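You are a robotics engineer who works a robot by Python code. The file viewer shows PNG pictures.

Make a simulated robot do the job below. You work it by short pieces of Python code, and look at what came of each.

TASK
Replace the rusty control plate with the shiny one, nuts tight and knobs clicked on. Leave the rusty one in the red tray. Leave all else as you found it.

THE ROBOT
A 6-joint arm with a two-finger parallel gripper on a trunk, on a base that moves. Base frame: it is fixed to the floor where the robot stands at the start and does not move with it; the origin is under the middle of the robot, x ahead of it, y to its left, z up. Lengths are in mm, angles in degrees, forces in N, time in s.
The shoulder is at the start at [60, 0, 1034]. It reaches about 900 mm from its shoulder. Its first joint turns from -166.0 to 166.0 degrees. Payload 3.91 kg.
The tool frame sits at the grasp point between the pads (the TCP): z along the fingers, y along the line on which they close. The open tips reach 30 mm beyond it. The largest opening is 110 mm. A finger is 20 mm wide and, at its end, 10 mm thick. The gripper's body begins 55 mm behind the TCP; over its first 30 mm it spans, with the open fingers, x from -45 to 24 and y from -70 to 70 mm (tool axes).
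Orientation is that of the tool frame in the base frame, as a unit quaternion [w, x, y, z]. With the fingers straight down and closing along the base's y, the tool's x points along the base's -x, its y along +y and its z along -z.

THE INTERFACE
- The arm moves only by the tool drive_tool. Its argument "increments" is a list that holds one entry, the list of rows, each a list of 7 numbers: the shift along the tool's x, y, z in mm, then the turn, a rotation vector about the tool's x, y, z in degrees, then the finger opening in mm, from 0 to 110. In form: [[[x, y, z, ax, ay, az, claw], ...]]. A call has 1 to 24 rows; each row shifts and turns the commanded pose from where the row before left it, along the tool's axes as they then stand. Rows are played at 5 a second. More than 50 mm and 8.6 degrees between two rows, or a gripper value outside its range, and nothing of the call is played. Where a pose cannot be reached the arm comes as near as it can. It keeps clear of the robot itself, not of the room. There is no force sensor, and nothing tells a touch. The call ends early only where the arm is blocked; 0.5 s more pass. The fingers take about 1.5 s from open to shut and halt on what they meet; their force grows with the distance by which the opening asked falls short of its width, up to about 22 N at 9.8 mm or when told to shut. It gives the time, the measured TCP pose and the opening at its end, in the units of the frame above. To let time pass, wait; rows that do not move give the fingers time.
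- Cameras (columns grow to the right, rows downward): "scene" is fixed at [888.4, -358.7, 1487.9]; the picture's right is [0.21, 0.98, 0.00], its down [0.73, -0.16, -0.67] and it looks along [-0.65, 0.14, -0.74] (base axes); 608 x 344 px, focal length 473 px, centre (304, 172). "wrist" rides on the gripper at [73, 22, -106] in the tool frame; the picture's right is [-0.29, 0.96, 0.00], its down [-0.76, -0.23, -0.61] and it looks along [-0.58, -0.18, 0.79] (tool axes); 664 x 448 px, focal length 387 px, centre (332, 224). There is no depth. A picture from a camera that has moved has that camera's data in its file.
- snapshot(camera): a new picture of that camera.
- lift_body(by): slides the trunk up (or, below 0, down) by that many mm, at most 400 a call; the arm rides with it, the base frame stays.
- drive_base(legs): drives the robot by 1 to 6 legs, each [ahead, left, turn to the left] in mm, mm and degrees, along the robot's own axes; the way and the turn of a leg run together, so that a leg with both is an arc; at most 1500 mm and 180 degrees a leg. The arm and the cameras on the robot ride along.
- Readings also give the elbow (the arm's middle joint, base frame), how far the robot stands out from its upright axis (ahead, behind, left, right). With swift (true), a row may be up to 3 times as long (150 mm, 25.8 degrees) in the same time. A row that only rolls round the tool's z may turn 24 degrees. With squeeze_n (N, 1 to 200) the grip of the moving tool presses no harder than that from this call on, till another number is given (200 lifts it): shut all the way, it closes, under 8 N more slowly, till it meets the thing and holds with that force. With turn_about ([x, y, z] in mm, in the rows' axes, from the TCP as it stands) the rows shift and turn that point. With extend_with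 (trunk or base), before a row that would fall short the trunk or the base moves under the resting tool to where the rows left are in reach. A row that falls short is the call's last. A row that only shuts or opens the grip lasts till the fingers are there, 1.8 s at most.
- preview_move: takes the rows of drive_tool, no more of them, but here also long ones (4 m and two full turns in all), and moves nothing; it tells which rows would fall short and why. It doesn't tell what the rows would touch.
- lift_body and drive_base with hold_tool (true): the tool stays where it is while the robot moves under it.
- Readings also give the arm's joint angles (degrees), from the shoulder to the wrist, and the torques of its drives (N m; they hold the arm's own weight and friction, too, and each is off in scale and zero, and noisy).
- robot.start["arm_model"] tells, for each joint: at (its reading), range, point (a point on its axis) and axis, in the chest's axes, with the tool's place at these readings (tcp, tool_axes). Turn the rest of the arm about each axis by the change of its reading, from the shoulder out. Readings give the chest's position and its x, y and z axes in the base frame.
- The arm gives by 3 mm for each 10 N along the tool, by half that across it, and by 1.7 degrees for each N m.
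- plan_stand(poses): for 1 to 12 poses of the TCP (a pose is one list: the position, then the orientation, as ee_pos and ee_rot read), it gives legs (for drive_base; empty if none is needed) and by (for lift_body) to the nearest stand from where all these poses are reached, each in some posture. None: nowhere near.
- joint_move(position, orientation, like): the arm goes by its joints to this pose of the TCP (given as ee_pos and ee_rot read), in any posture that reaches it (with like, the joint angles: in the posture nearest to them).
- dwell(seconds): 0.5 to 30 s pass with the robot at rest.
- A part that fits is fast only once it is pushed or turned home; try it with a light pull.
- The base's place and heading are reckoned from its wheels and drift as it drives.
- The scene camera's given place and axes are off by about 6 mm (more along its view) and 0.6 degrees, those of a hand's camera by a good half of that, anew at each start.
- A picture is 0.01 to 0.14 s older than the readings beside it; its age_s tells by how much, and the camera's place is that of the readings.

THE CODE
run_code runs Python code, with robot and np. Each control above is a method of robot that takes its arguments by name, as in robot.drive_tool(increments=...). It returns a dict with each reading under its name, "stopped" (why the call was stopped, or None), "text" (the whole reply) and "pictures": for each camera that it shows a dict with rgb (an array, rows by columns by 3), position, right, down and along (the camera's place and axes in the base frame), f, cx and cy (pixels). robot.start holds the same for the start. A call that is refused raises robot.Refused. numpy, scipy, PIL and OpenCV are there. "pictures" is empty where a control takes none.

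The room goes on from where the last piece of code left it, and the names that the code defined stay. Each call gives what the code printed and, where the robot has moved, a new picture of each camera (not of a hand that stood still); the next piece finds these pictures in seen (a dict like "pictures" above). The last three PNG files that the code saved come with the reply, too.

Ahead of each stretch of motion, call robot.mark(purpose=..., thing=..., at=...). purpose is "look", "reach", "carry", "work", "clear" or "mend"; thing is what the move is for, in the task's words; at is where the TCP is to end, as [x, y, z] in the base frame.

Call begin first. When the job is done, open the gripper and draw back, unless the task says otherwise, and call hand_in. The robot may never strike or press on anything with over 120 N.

Request:
begin()

```text
The code runs in /workdir/runs/start0.
clock: 0.0
ee_pos: [221.2, -373.2, 1045.5]
ee_rot: [0.0, -0.001, 1.0, 0.0]
width: 110.0
joint angles: [66.7, 20.1, 0.0, 88.2, 0.0, 71.6, -66.6]
joint torques: [-0.62, -11.8, -0.45, -6.53, -0.02, -0.03, -0.03]
elbow: [98.4, -90.1, 1386.9]
trunk travel left (down, up): [-474.0, 116.0]
robot x, y, heading: [-0.3, -0.1, 0.1]
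stands out: [296.0, 296.0, 296.0, 444.0]
chest position: [1.0, -0.9, 1032.8]
chest axes: [[1.0, 0.0, 0.0], [0.0, 1.0, 0.0003], [0.0, -0.0003, 1.0]]
at 0 s; pictures: scene, wrist
```

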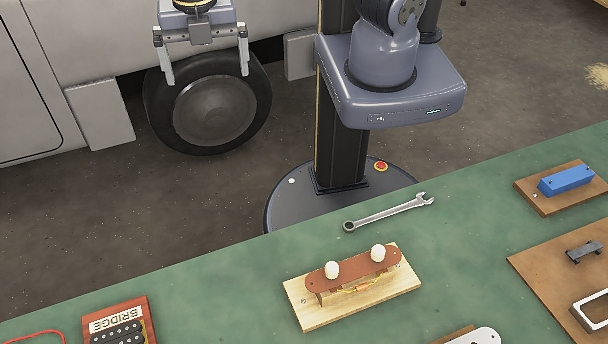

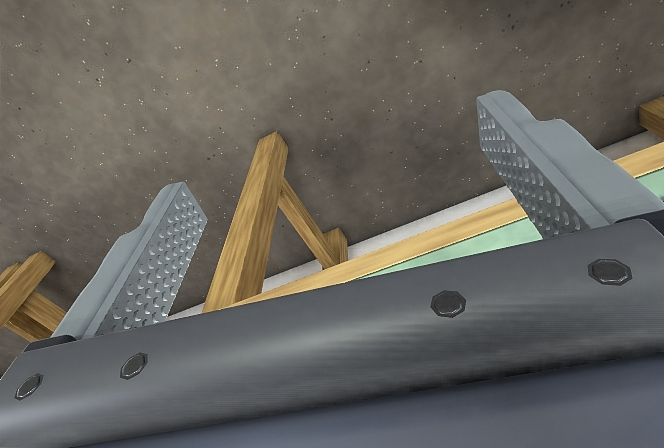

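```python
from PIL import Image
import json
print({k:v for k,v in robot.start.items() if k not in ('pictures',)})
p=robot.start['pictures']
for k,v in p.items():
    print(k,{a:b for a,b in v.items() if a!='rgb'})
im=Image.fromarray(p['scene']['rgb'])
im.resize((1824,1032),Image.LANCZOS).save('s0.png')
im.crop((270,180,520,344)).resize((1500,984),Image.LANCZOS).save('s1.png')
```

```text
{'stopped': None, 'text': 'clock: 0.0\nee_pos: [221.2, -373.2, 1045.5]\nee_rot: [0.0, -0.001, 1.0, 0.0]\nwidth: 110.0\njoint angles: [66.7, 20.1, 0.0, 88.2, 0.0, 71.6, -66.6]\njoint torques: [-0.62, -11.8, -0.45, -6.53, -0.02, -0.03, -0.03]\nelbow: [98.4, -90.1, 1386.9]\ntrunk travel left (down, up): [-474.0, 116.0]\nrobot x, y, heading: [-0.3, -0.1, 0.1]\nstands out: [296.0, 296.0, 296.0, 444.0]\nchest position: [1.0, -0.9, 1032.8]\nchest axes: [[1.0, 0.0, 0.0], [0.0, 1.0, 0.0003], [0.0, -0.0003, 1.0]]', 'clock': 0.0, 'ee_pos': [221.2, -373.2, 1045.5], 'ee_rot': [0.0, -0.001, 1.0, 0.0], 'width': 110.0, 'joint angles': [66.7, 20.1, 0.0, 88.2, 0.0, 71.6, -66.6], 'joint torques': [-0.62, -11.8, -0.45, -6.53, -0.02, -0.03, -0.03], 'elbow': [98.4, -90.1, 1386.9], 'trunk travel left (down, up)': [-474.0, 116.0], 'robot x, y, heading': [-0.3, -0.1, 0.1], 'stands out': [296.0, 296.0, 296.0, 444.0], 'chest position': [1.0, -0.9, 1032.8], 'chest axes': [[1.0, 0.0, 0.0], [0.0, 1.0, 0.0003], [0.0, -0.0003, 1.0]], 'arm_model': {'at': [66.67, 20.1, 0.0, 88.25, 0.0, 71.64, -66.62], 'range': [[-164.0, 164.0], [-84.0, 118.0], [0.0, 0.0], [2.0, 152.0], [-164.0, 164.0], [-115.0, 115.0], [-172.0, 172.0]], 'point': [[60.0, 0.3, -165.5], [60.0, 0.3, 0.2], [74.8, -34.1, 102.7], [98.3, -88.5, 352.3], [135.0, -173.6, 290.1], [220.9, -372.7, 218.2], [220.9, -372.8, 148.2]], 'axis': [[0.0, -0.0003, -1.0], [0.9182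, 0.3961, -0.0001], [0.0, 0.0, 0.0], [0.9182, 0.3961, -0.0001], [0.376, -0.8717, -0.3144], [0.9182, 0.3961, -0.0001], [0.0002, -0.0006, -1.0]], 'slides': [False, False, False, False, False, False, False], 'tcp': [220.9, -372.9, 13.2], 'tool_axes': [[-1.0, 0.0008, -0.0002], [0.0008, 1.0, -0.0006], [0.0002, -0.0006, -1.0]]}}
scene {'position': array([ 888.4, -358.7, 1487.9]), 'right': array([0.2139, 0.9769, 0.    ]), 'down': array([ 0.7256, -0.1589, -0.6695]), 'along': array([-0.654 ,  0.1432, -0.7428]), 'f': 472.6, 'cx': 304.0, 'cy': 172.0, 'age_s': 0.089}
wrist {'position': array([ 148.2, -351.5, 1150.7]), 'right': array([0.291 , 0.9567, 0.0013]), 'down': array([ 0.7597, -0.2319,  0.6074]), 'along': array([ 0.5814, -0.1758, -0.7944]), 'f': 386.6, 'cx': 332.0, 'cy': 224.0, 'age_s': 0.024}
at 0 s; pictures: s0.png, s1.png
```

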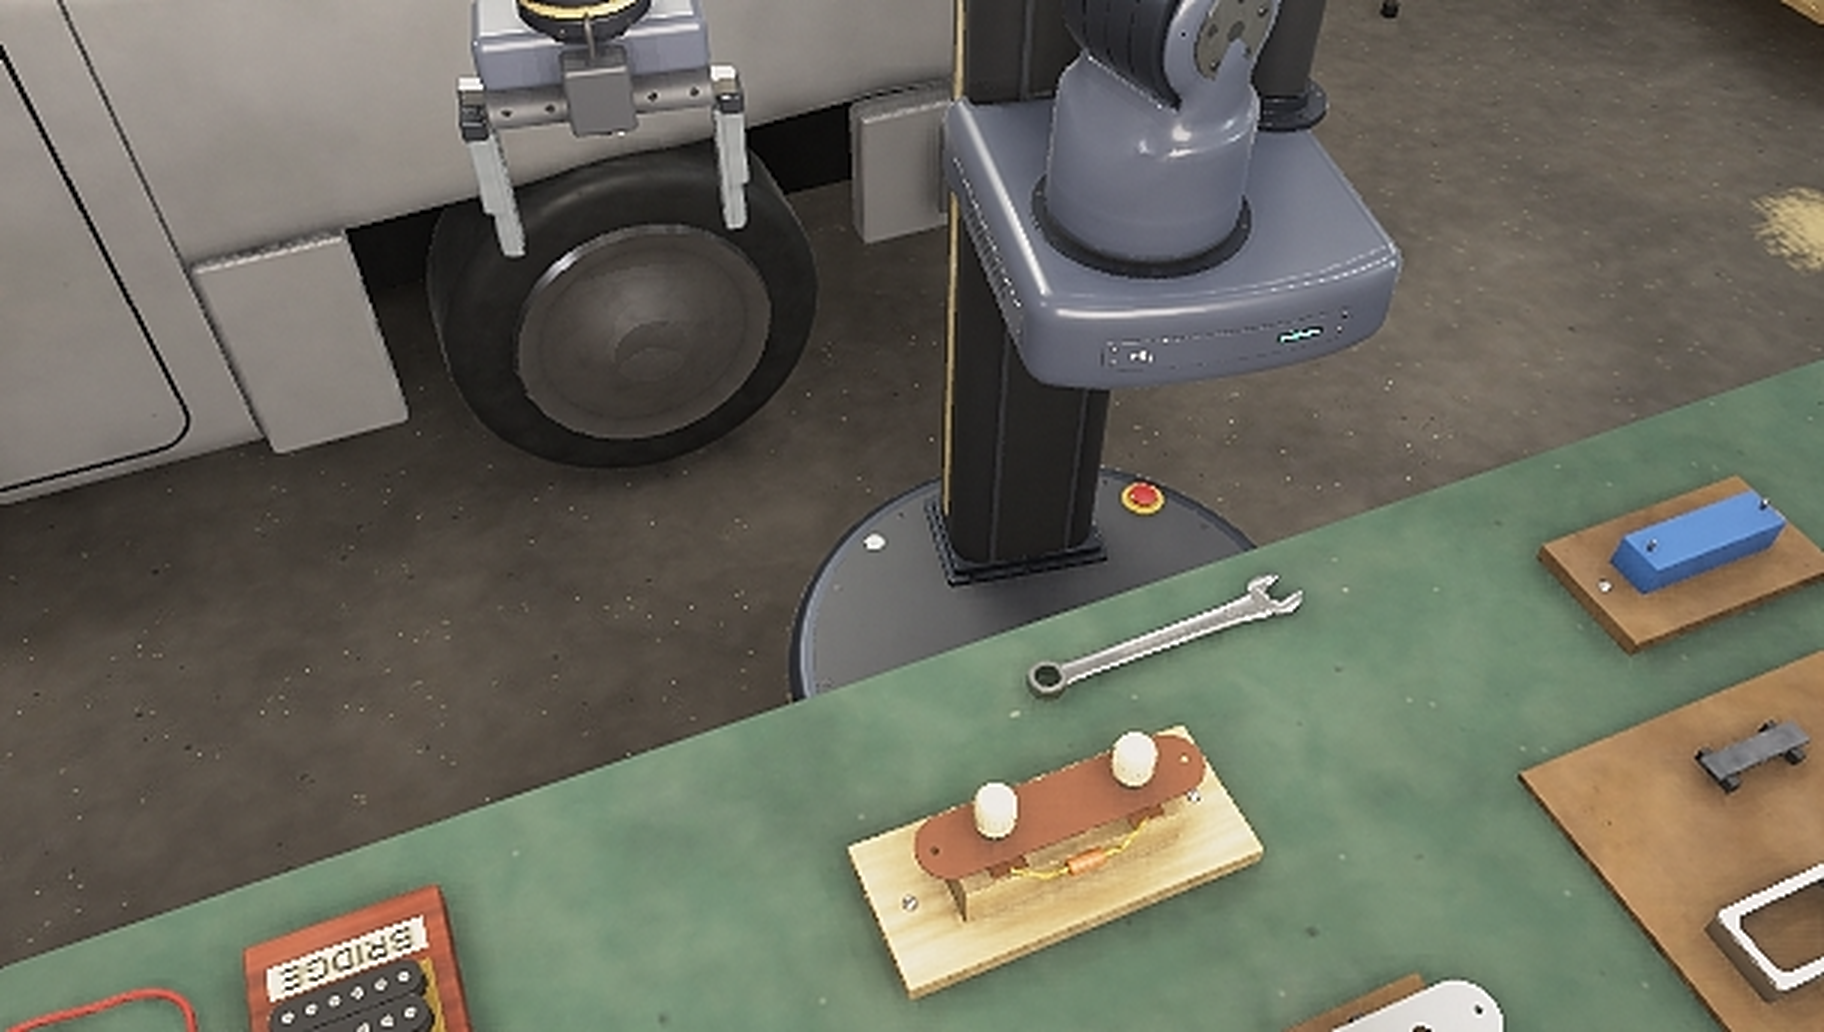

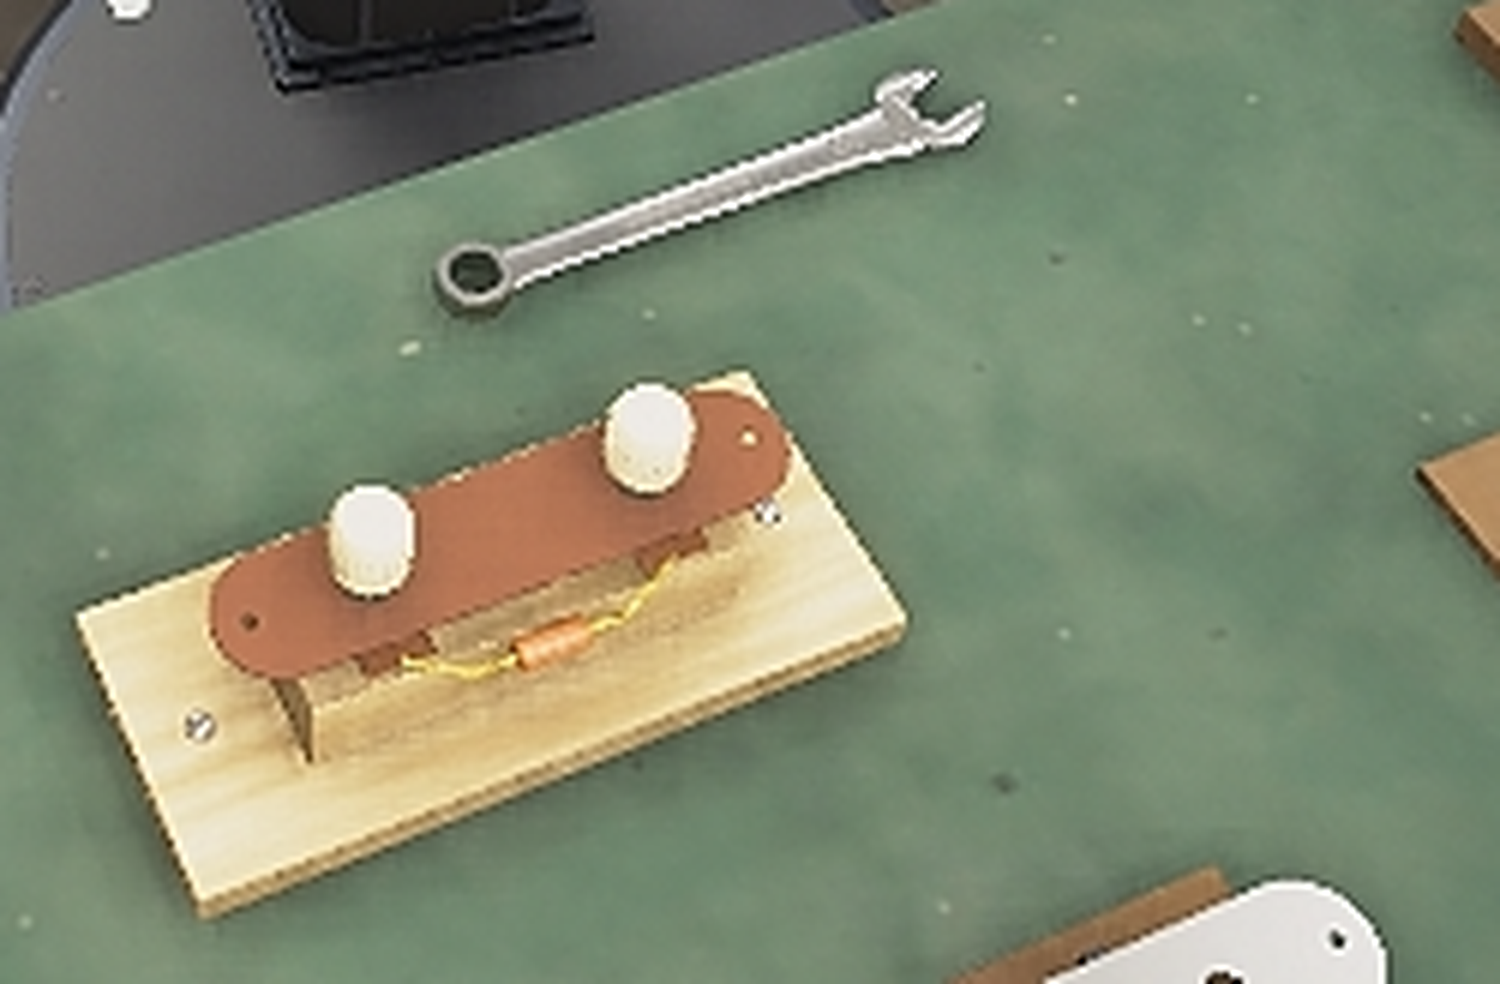

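```python
from scipy.spatial.transform import Rotation as Rot
np.set_printoptions(precision=2,suppress=True)
def ray(c,u,v):
    d=np.array(c['along'])+np.array(c['right'])*(u-c['cx'])/c['f']+np.array(c['down'])*(v-c['cy'])/c['f']
    return d/np.linalg.norm(d)
def onz(c,u,v,z):
    d=ray(c,u,v);o=np.array(c['position']);return o+d*(z-o[2])/d[2]
def proj(c,P):
    q=np.array(P,float)-c['position'];z=q@c['along']
    return np.array([c['cx']+c['f']*(q@c['right'])/z,c['cy']+c['f']*(q@c['down'])/z])
S0=p['scene'];W0=p['wrist']
for z in (700,750,800,850,900,950):
    print(z,onz(S0,0,322,z),onz(S0,608,120,z),onz(W0,350,280,z),onz(W0,528,218,z),onz(W0,660,171,z))
Image.fromarray(W0['rgb']).resize((1328,896),Image.LANCZOS).save('w0.png')
```

```text
700 [ 425.46 -800.47  700.  ] [186.33 570.43 700.  ] [ 598.03 -456.68  700.  ] [ 550.63 -175.95  700.  ] [520.53  -8.2  700.  ]
750 [ 454.84 -772.43  750.  ] [230.88 511.47 750.  ] [ 548.13 -445.01  750.  ] [ 505.98 -195.43  750.  ] [479.22 -46.29 750.  ]
800 [ 484.22 -744.4   800.  ] [275.43 452.5  800.  ] [ 498.22 -433.35  800.  ] [ 461.34 -214.9   800.  ] [437.92 -84.37 800.  ]
850 [ 513.6  -716.36  850.  ] [319.99 393.54 850.  ] [ 448.32 -421.68  850.  ] [ 416.69 -234.38  850.  ] [ 396.61 -122.46  850.  ]
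900 [ 542.97 -688.33  900.  ] [364.54 334.58 900.  ] [ 398.42 -410.01  900.  ] [ 372.05 -253.85  900.  ] [ 355.31 -160.54  900.  ]
950 [ 572.35 -660.3   950.  ] [409.09 275.62 950.  ] [ 348.51 -398.34  950.  ] [ 327.4  -273.33  950.  ] [ 314.   -198.63  950.  ]
at 0 s; pictures: w0.png
```

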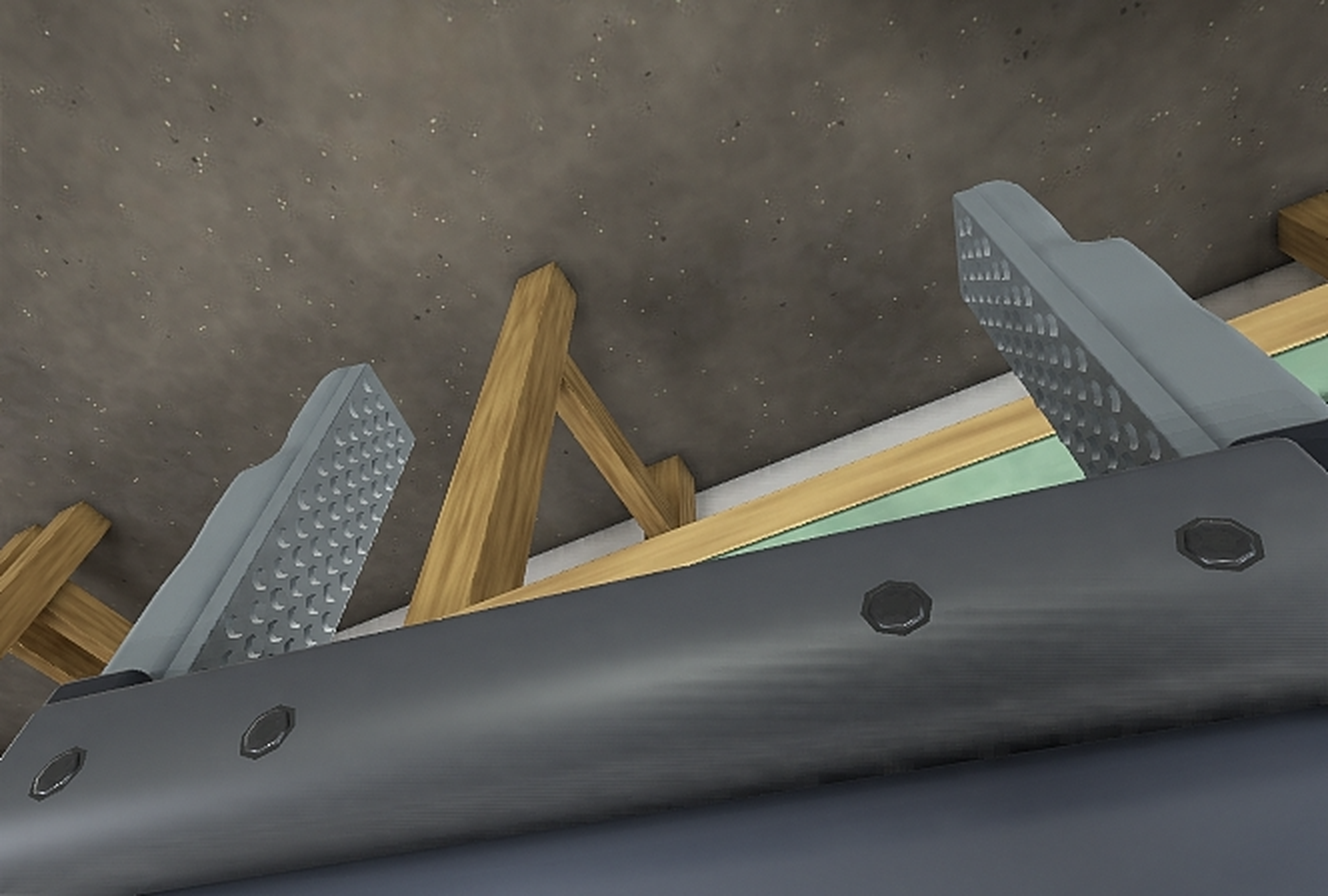

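```python
def s1(u,v): return (270+u/6,180+v/6)
ZT=842
for n,(u,v),z in [('ring',(473,272),ZT+6),('open',(935,108),ZT+4),('b1',(77,615),ZT+10),('b2',(203,905),ZT+10),('b3',(907,617),ZT+10),('b4',(745,370),ZT+10),
   ('h1',(250,622),ZT+45),('h2',(748,437),ZT+45),('k1',(372,520),ZT+70),('k2',(650,415),ZT+70),('shinyhole',(1338,938),ZT+20),('shinyh2',(1225,985),ZT+20)]:
    print(n,onz(S0,*s1(u,v),z))
for n,(u,v) in [('bl',(0,344)),('br',(608,344)),('bridge',(115,320)),('brown corner',(507,258)),('blue',(565,185))]:
    print(n,onz(S0,u,v,ZT))
```

```text
ring [ 456.91 -188.28  848.  ]
open [428.2  -40.65 846.  ]
b1 [ 539.16 -314.65  852.  ]
b2 [ 618.87 -299.93  852.  ]
b3 [ 583.95 -112.68  852.  ]
b4 [ 505.85 -127.34  852.  ]
h1 [ 568.88 -277.67  887.  ]
h2 [ 545.75 -146.02  887.  ]
k1 [ 562.67 -247.55  912.  ]
k2 [ 549.21 -175.61  912.  ]
shinyhole [685.57 -51.64 862.  ]
shinyh2 [690.08 -81.46 862.  ]
bl [ 543.   -714.25  842.  ]
br [723.18 108.65 842.  ]
bridge [ 540.98 -560.27  842.  ]
brown corner [567.12  40.14 842.  ]
blue [450.64 216.88 842.  ]
at 0 s; pictures: none, as the robot has not moved
```

```python
def q2R(q): return Rot.from_quat([q[1],q[2],q[3],q[0]])
def R2q(R):
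    x,y,z,w=R.as_quat();return [w,x,y,z]
RD=Rot.from_matrix(np.diag([-1,1,-1.]))
def Rz(a): return Rot.from_euler('z',a,degrees=True)
def down(yaw): return Rz(yaw)*RD
def yaw_of(R):
    y=R.as_matrix()[:,1];return np.degrees(np.arctan2(-y[0],y[1]))
ST={'p':np.array(robot.start['ee_pos']),'R':q2R(robot.start['ee_rot']),'g':110.,'last':robot.start}
LOG=[]
def rows_from(poses):
    rows=[];p,R=ST['p'],ST['R']
    for (p2,R2,g) in poses:
        d=R.inv().apply(np.array(p2)-p);a=(R.inv()*R2).as_rotvec(degrees=True)
        rows.append([float(x) for x in (*d,*a,g)]);p,R=np.array(p2,float),R2
    return rows
def report(r):
    pm=np.array(r['ee_pos']);Rm=q2R(r['ee_rot'])
    print('t',r['clock'],'pos',pm,'err',pm-ST['p'],'rerr',(Rm*ST['R'].inv()).as_rotvec(degrees=True),'yaw %.1f'%yaw_of(Rm),'w',r['width'],'stop',r['stopped'])
    print('   q',r['joint angles'],'tau',r['joint torques'])
def play(poses,quiet=False,**kw):
    r=None
    for i in range(0,len(poses),24):
        ch=poses[i:i+24]
        r=robot.drive_tool(increments=[rows_from(ch)],**kw)
        ST['p'],ST['R'],ST['g']=np.array(ch[-1][0],float),ch[-1][1],ch[-1][2];ST['last']=r
        LOG.append(r)
        if not quiet: report(r)
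        if r['stopped']:
            print('STOPPED',r['text']);break
    return r
def seg(p0,R0,g0,p1,R1,g1,v=40,w=7,n=None,ease=True):
    p0=np.array(p0,float);p1=np.array(p1,float)
    rv=(R1*R0.inv()).as_rotvec()
    k=1.5 if ease else 1
    if n is None: n=int(max(1,np.ceil(k*max(np.linalg.norm(p1-p0)/v,np.degrees(np.linalg.norm(rv))/w))))
    out=[]
    for i in range(1,n+1):
        t=i/n;s=3*t*t-2*t**3 if ease else t
        out.append((p0+(p1-p0)*s,Rot.from_rotvec(rv*s)*R0,g0+(g1-g0)*min(1,t*1.3)))
    return out
def to(p1=None,R1=None,g=None,frm=None,**k):
    p0,R0,g0=frm if frm is not None else (ST['p'],ST['R'],ST['g'])
    return seg(p0,R0,g0,p0 if p1 is None else p1,R0 if R1 is None else R1,g0 if g is None else g,**k)
robot.mark(purpose='look',thing='control plate, shiny plate and red tray',at=[555,-230,1110])
r=play(to([555,-230,1110],down(10),80,v=45))
print(r['text'])
```

```text
t 3.7 pos [ 555.4 -231.8 1110.5] err [ 0.4 -1.8  0.5] rerr [-0.21 -0.25 -0.36] yaw 9.6 w 79.9 stop None
   q [25.0, 39.5, 0.0, 48.4, 0.0, 91.9, -34.8] tau [-0.53, -18.15, -0.79, -6.91, -0.03, -0.1, -0.03]
clock: 3.7
ee_pos: [555.4, -231.8, 1110.5]
ee_rot: [0.002, -0.084, 0.996, -0.002]
width: 79.9
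joint angles: [25.0, 39.5, 0.0, 48.4, 0.0, 91.9, -34.8]
joint torques: [-0.53, -18.15, -0.79, -6.91, -0.03, -0.1, -0.03]
elbow: [250.3, -87.1, 1332.4]
joints allow a turn about the tool's z of: [200.0, -130.0]
trunk travel left (down, up): [-474.0, 116.0]
robot x, y, heading: [-0.3, -0.1, 0.1]
stands out: [606.0, 296.0, 296.0, 296.0]
chest position: [1.2, -0.1, 1032.6]
chest axes: [[1.0, 0.0, -0.0008], [0.0, 1.0, 0.0001], [0.0008, -0.0001, 1.0]]
at 4 s; pictures: scene, wrist
```

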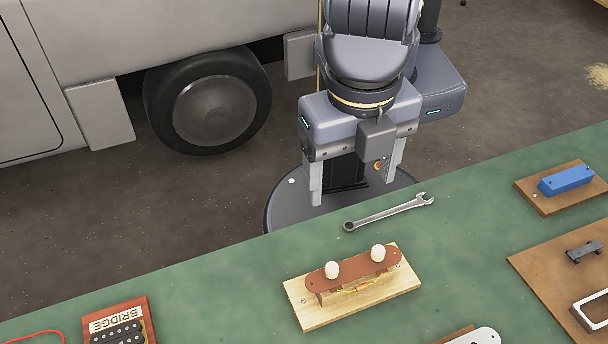

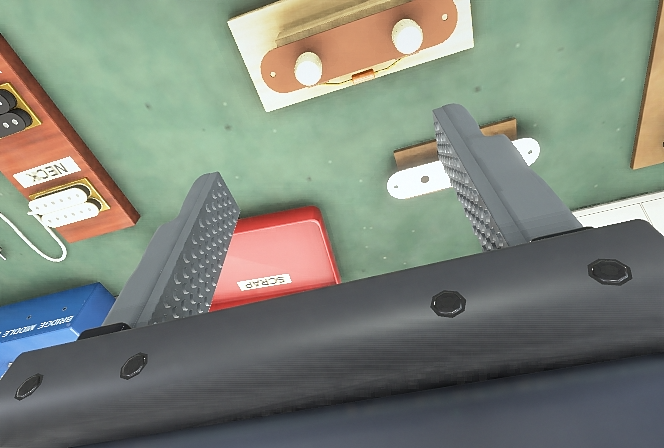

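```python
PICS={}
def keep(name,c=None):
    PICS[name]=dict(c if c is not None else seen['wrist']);return PICS[name]
def crop(c,box,s,fn,grid=0):
    im=Image.fromarray(c['rgb']).crop(box).resize(((box[2]-box[0])*s,(box[3]-box[1])*s),Image.BICUBIC)
    im.save(fn);return im
W1=keep('W1');S1=keep('S1',seen['scene'])
print({a:b for a,b in W1.items() if a!='rgb'})
crop(W1,(215,0,485,125),6,'a.png')
crop(W1,(370,100,560,215),8,'b.png')
crop(W1,(180,180,380,330),6,'c.png')
```

```text
{'position': array([ 479.3, -220.9, 1216.7]), 'right': array([ 0.12,  0.99, -0.  ]), 'down': array([ 0.79, -0.1 ,  0.61]), 'along': array([ 0.61, -0.08, -0.79]), 'f': 386.6, 'cx': 332.0, 'cy': 224.0, 'age_s': 0.024}
at 4 s; pictures: a.png, b.png, c.png
```

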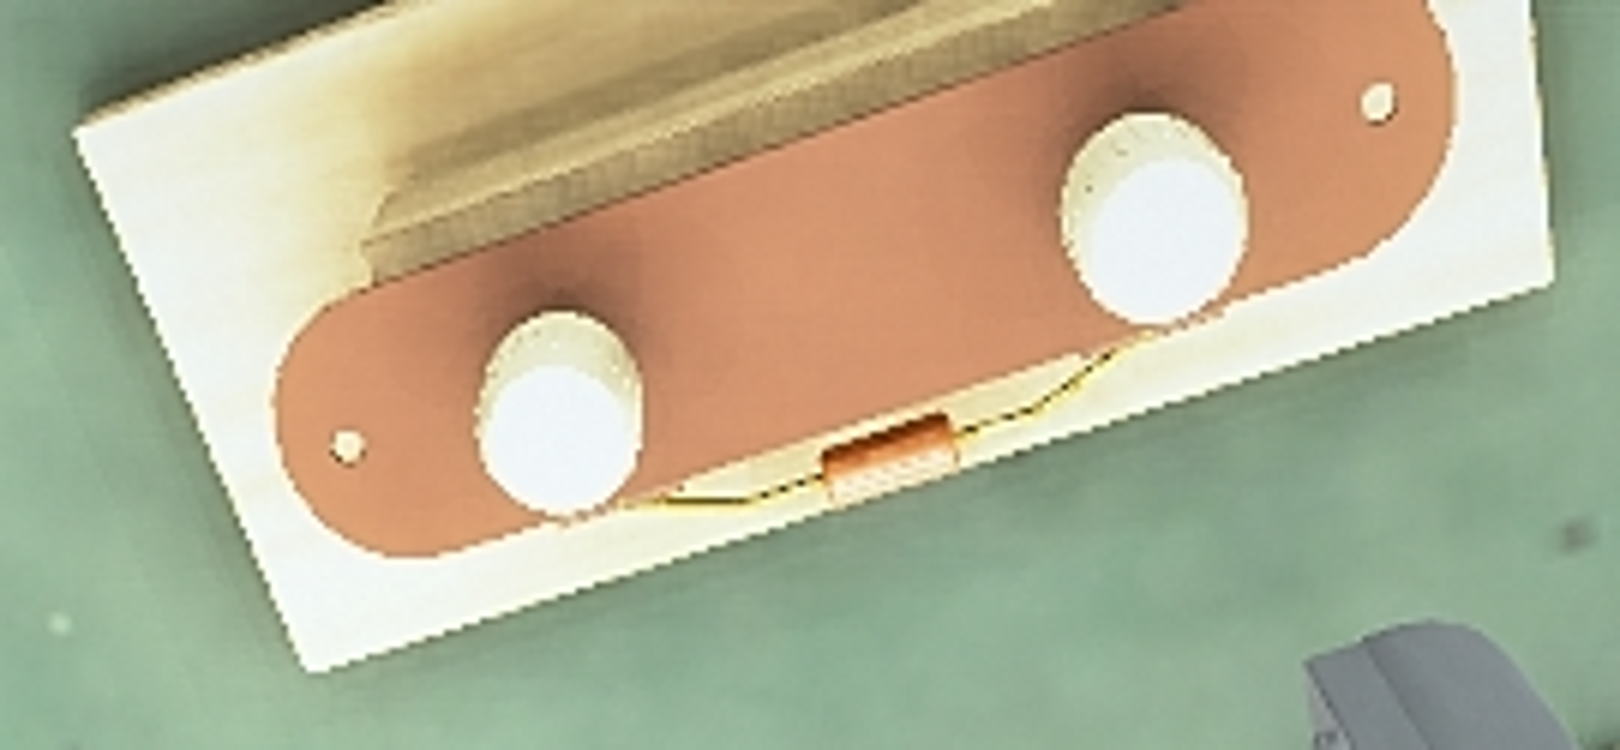

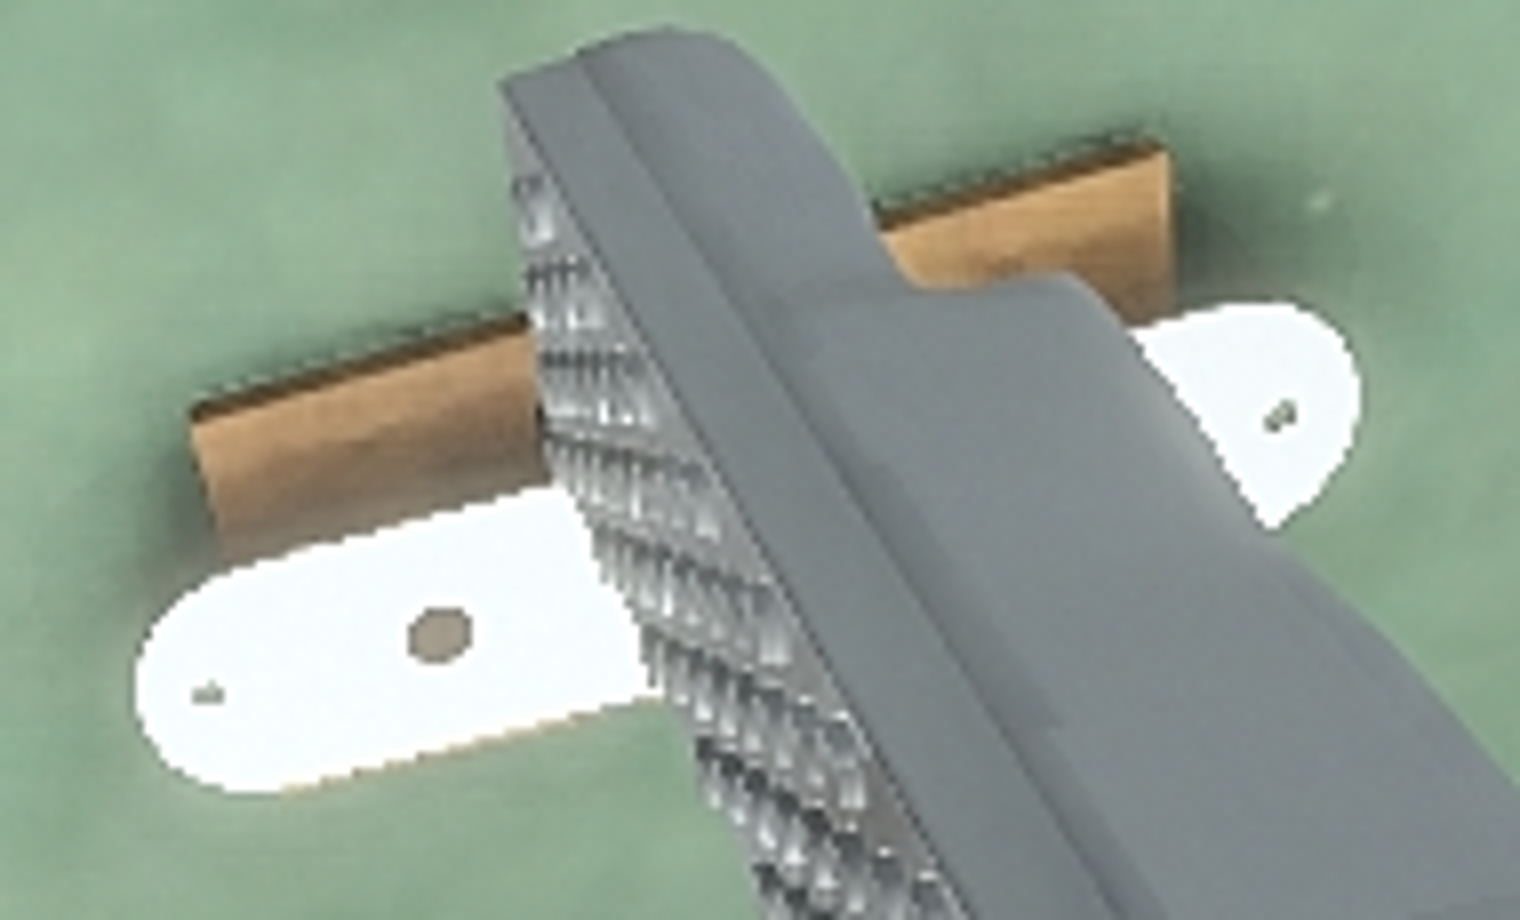

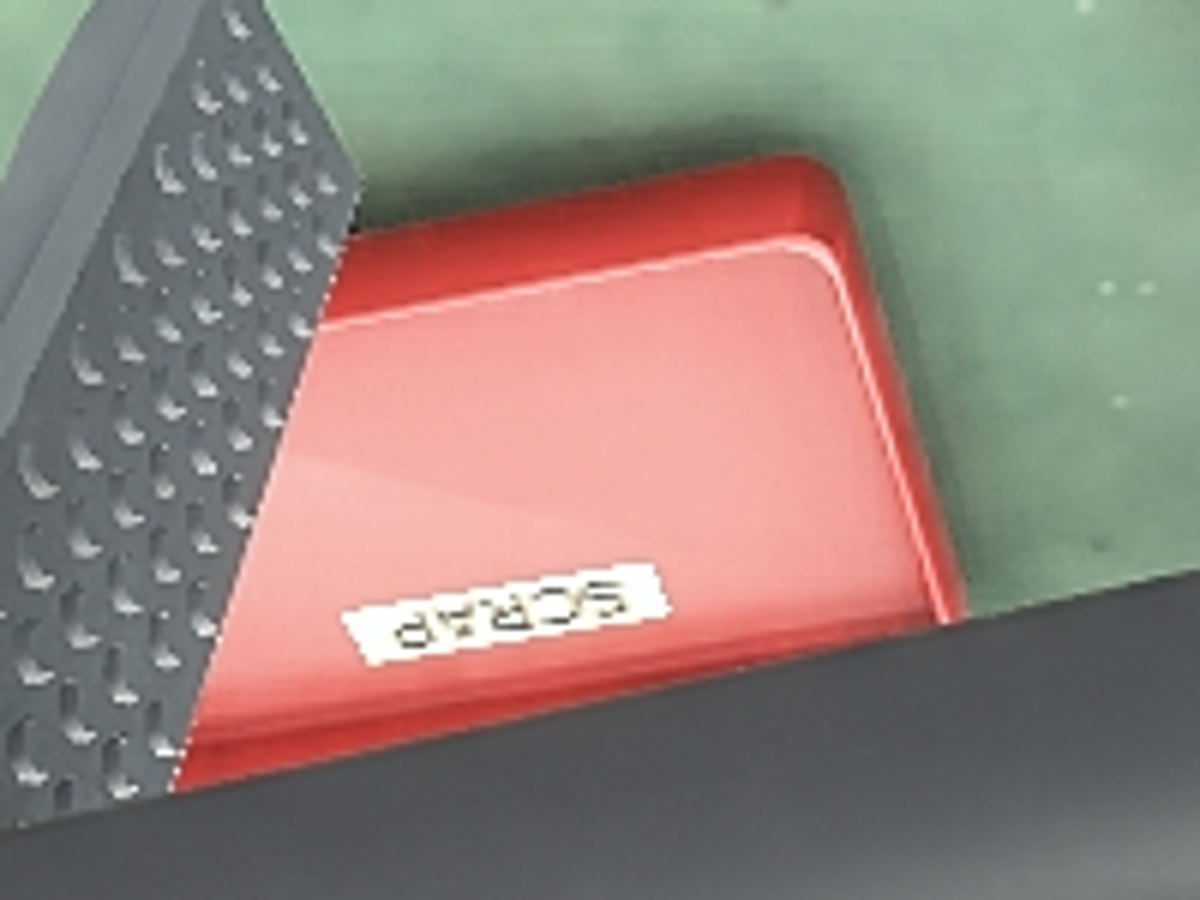

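```python
def tri(obs):
    A=np.zeros((3,3));b=np.zeros(3)
    for c,u,v in obs:
        d=ray(c,u,v);M=np.eye(3)-np.outer(d,d);A+=M;b+=M@np.array(c['position'])
    P=np.linalg.solve(A,b)
    return P,[np.round(proj(c,P)-[u,v],1).tolist() for c,u,v in obs]
a=lambda X,Y:(215+X/6,Y/6)
b=lambda X,Y:(370+X/8,100+Y/8)
for n,s,w in [('h1',(250,622),a(348,445)),('h2',(748,437),a(1378,102)),('b1',(77,615),a(75,132)),('b2',(203,905),a(310,673)),('b3',(907,617),a(1555,282)),
   ('k1',(372,520),a(560,440)),('k2',(650,415),a(1168,240)),('sh2',(1338,938),b(1280,415)),('blockc',(1218,868),b(1168,150)),('speck',(1003,783),a(1575,535))]:
    print(n,tri([(S0,*s1(*s)),(W1,*w)]))
for n,(u,v),z in [('trayc',(180+820/6,180+160/6),842),('trayrim',(180+820/6,180+245/6),862),('trayrim2',(180+945/6,180+620/6),862),('trayfar',(180+200/6,180+790/6),862),('traynear',(180+320/6,180+328/6),862),('sh1',b(208,693),875),('shH',b(440,635),875),('sh2',b(1280,415),875)]:
    print(n,onz(W1,u,v,z))
```

```text
h1 (array([ 569.8 , -279.91,  890.23]), [[-1.4, -0.3], [2.4, 0.5]])
h2 (array([ 544.76, -144.15,  885.25]), [[0.8, -0.2], [-1.6, -0.1]])
b1 (array([ 534.55, -316.76,  846.33]), [[-1.8, -0.5], [3.4, 1.0]])
b2 (array([ 616.36, -301.61,  848.17]), [[-1.6, -0.3], [2.2, 0.5]])
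b3 (array([ 580.37, -107.86,  844.74]), [[1.2, -0.3], [-2.2, -0.1]])
k1 (array([ 564.9 , -249.35,  916.51]), [[-0.7, -0.1], [1.3, 0.3]])
k2 (array([ 550.83, -175.26,  914.6 ]), [[0.8, -0.1], [-1.6, -0.2]])
sh2 (array([684.52, -47.56, 860.01]), [[2.0, -0.8], [-3.0, -0.3]])
blockc (array([656.27, -58.03, 839.84]), [[1.6, -0.6], [-2.5, -0.2]])
speck (array([623.04, -97.7 , 834.32]), [[1.3, -0.4], [-2.1, -0.2]])
trayc [ 738.36 -272.53  842.  ]
trayrim [ 744.25 -272.73  862.  ]
trayrim2 [ 849.71 -260.85  862.  ]
trayfar [ 885.15 -440.84  862.  ]
traynear [ 752.5  -373.84  862.  ]
sh1 [ 700.52 -182.41  875.  ]
shH [ 695.39 -152.73  875.  ]
sh2 [676.56 -51.88 875.  ]
at 4 s; pictures: none, as the robot has not moved
```

```python
from PIL import ImageDraw
def toolcam(c,r):
    R=q2R(r['ee_rot']);p=np.array(r['ee_pos'])
    d=dict(c);d['position']=R.inv().apply(c['position']-p)
    for k in('right','down','along'): d[k]=R.inv().apply(c[k])
    return d
np.set_printoptions(precision=4,suppress=True)
T0=toolcam(W0,robot.start);T1=toolcam(W1,r)
for T in (T0,T1): print(T['position'],T['right'],T['down'],T['along'])
np.set_printoptions(precision=2,suppress=True)
def cropm(c,box,s,fn=None,pts=(),lines=(),col=(255,0,0)):
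    im=Image.fromarray(c['rgb']).crop(box).resize(((box[2]-box[0])*s,(box[3]-box[1])*s),Image.BICUBIC)
    d=ImageDraw.Draw(im)
    for P in pts:
        u,v=(proj(c,P)-box[:2])*s;d.line([u-6,v,u+6,v],fill=col);d.line([u,v-6,u,v+6],fill=col)
    for L in lines:
        d.line([tuple((proj(c,P)-box[:2])*s) for P in L],fill=col)
    if fn: im.save(fn)
    return im
def tile(ims,fn,cols=2):
    w=max(i.width for i in ims);h=max(i.height for i in ims);n=len(ims)
    o=Image.new('RGB',(w*min(cols,n),h*((n+cols-1)//cols)))
    for k,i in enumerate(ims): o.paste(i,((k%cols)*w,(k//cols)*h))
    o.save(fn)
ims=[]
for T,w in((T0,110),(T1,79.9)):
    for sy in(-1,1):
        pts=[(sx*10,sy*w/2,30) for sx in(-1,1)]
        c0=(proj(T,pts[0])+proj(T,pts[1]))/2
        box=(int(c0[0])-40,int(c0[1])-40,int(c0[0])+40,int(c0[1])+40);print(box,[proj(T,P) for P in pts])
        ims.append(cropm(T,box,8,pts=pts,lines=[[(10,sy*w/2,-20),(10,sy*w/2,30),(-10,sy*w/2,30),(-10,sy*w/2,-20)]]))
tile(ims,'a.png')
```

```text
[  72.9565   21.846  -105.2   ] [-0.2929  0.9561 -0.0013] [-0.7592 -0.2334 -0.6074] [-0.581  -0.177   0.7944]
[  72.8111   23.0315 -106.5672] [-0.2888  0.9574 -0.0008] [-0.7604 -0.2298 -0.6074] [-0.5817 -0.1748  0.7943]
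(167, 162, 247, 242) [array([219.24, 221.26]), array([196.56, 183.8 ])]
(433, 90, 513, 170) [array([476.13, 154.61]), array([471.85, 106.27])]
(197, 151, 277, 231) [array([247.87, 211.29]), array([227.28, 172.66])]
(388, 100, 468, 180) [array([432.64, 163.94]), array([425.16, 117.63])]
at 4 s; pictures: a.png
```

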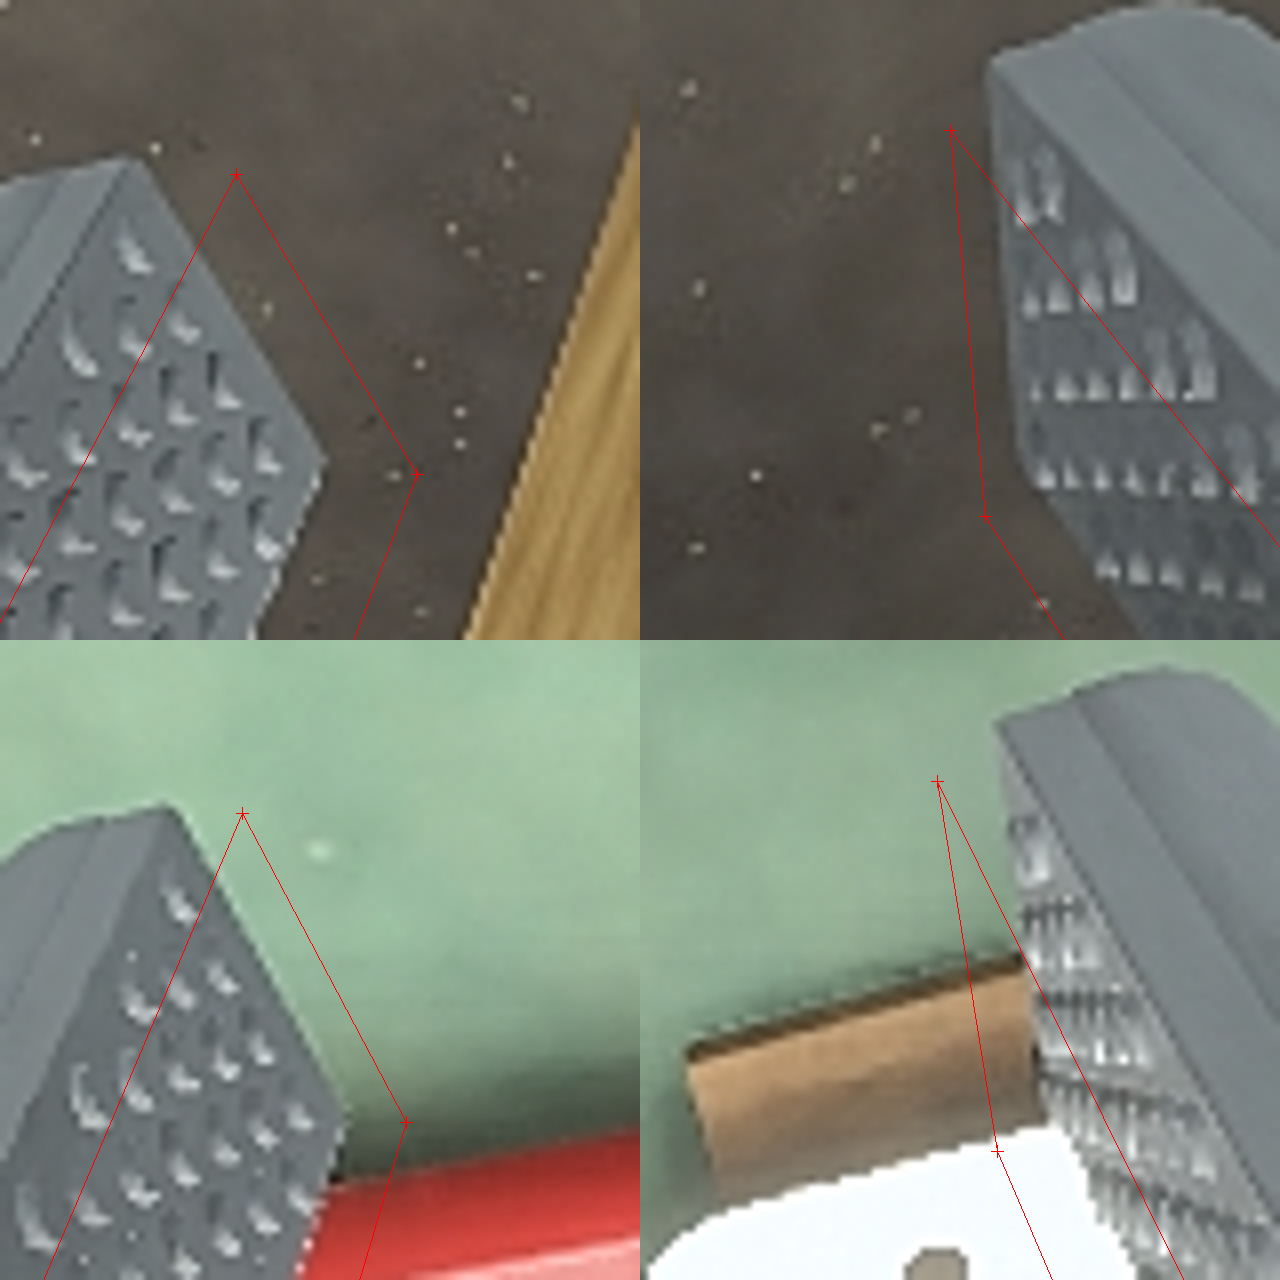

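```python
W0['r']=robot.start;W1['r']=r;PICS['W0']=W0
robot.mark(purpose='reach',thing='first knob',at=[564,-249,930])
r=play(to([564,-249,1000],down(100),50,v=45,w=8))
```

```text
t 7.4 pos [ 564.6 -250.5 1001.3] err [ 0.6 -1.5  1.3] rerr [ 0.07  0.09 -0.34] yaw 99.7 w 50.1 stop None
   q [26.4, 45.9, 0.0, 56.5, 0.0, 77.6, -126.1] tau [-0.44, -19.08, -0.97, -7.27, -0.04, -0.04, -0.02]
at 7 s; pictures: scene, wrist
```

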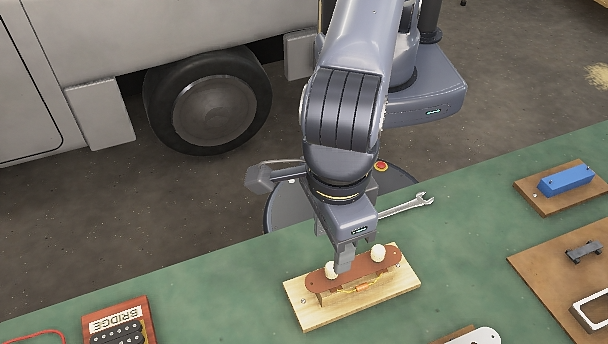

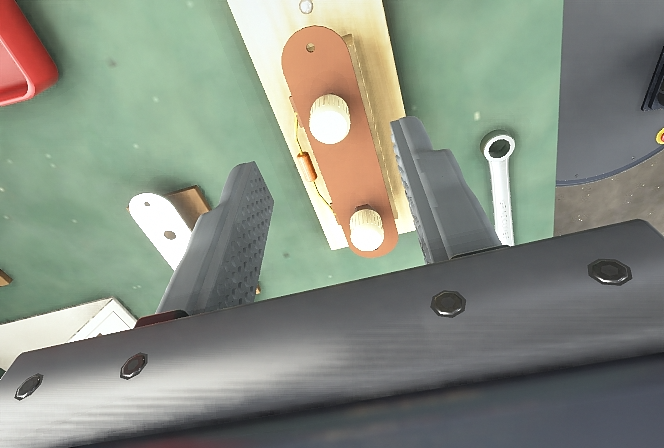

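```python
W2=keep('W2');W2['r']=r;S2=keep('S2',seen['scene'])
T2=toolcam(W2,r);np.set_printoptions(precision=4);print(T2['position'],T2['right'],T2['down'],T2['along']);np.set_printoptions(precision=2)
crop(W2,(270,0,430,160),8,'a.png')
crop(W2,(280,140,440,270),8,'b.png')
tile([crop(W2,(115,175,215,275),7,'x.png'),crop(W2,(450,105,550,205),7,'x.png'),crop(W2,(205,140,305,240),7,'x.png'),crop(S2,(300,215,400,315),7,'x.png')],'c.png')
```

```text
[  73.5451   23.0215 -105.0829] [-0.2904  0.9569  0.0001] [-0.7602 -0.2306 -0.6075] [-0.5813 -0.1765  0.7943]
at 7 s; pictures: b.png, x.png, c.png
```

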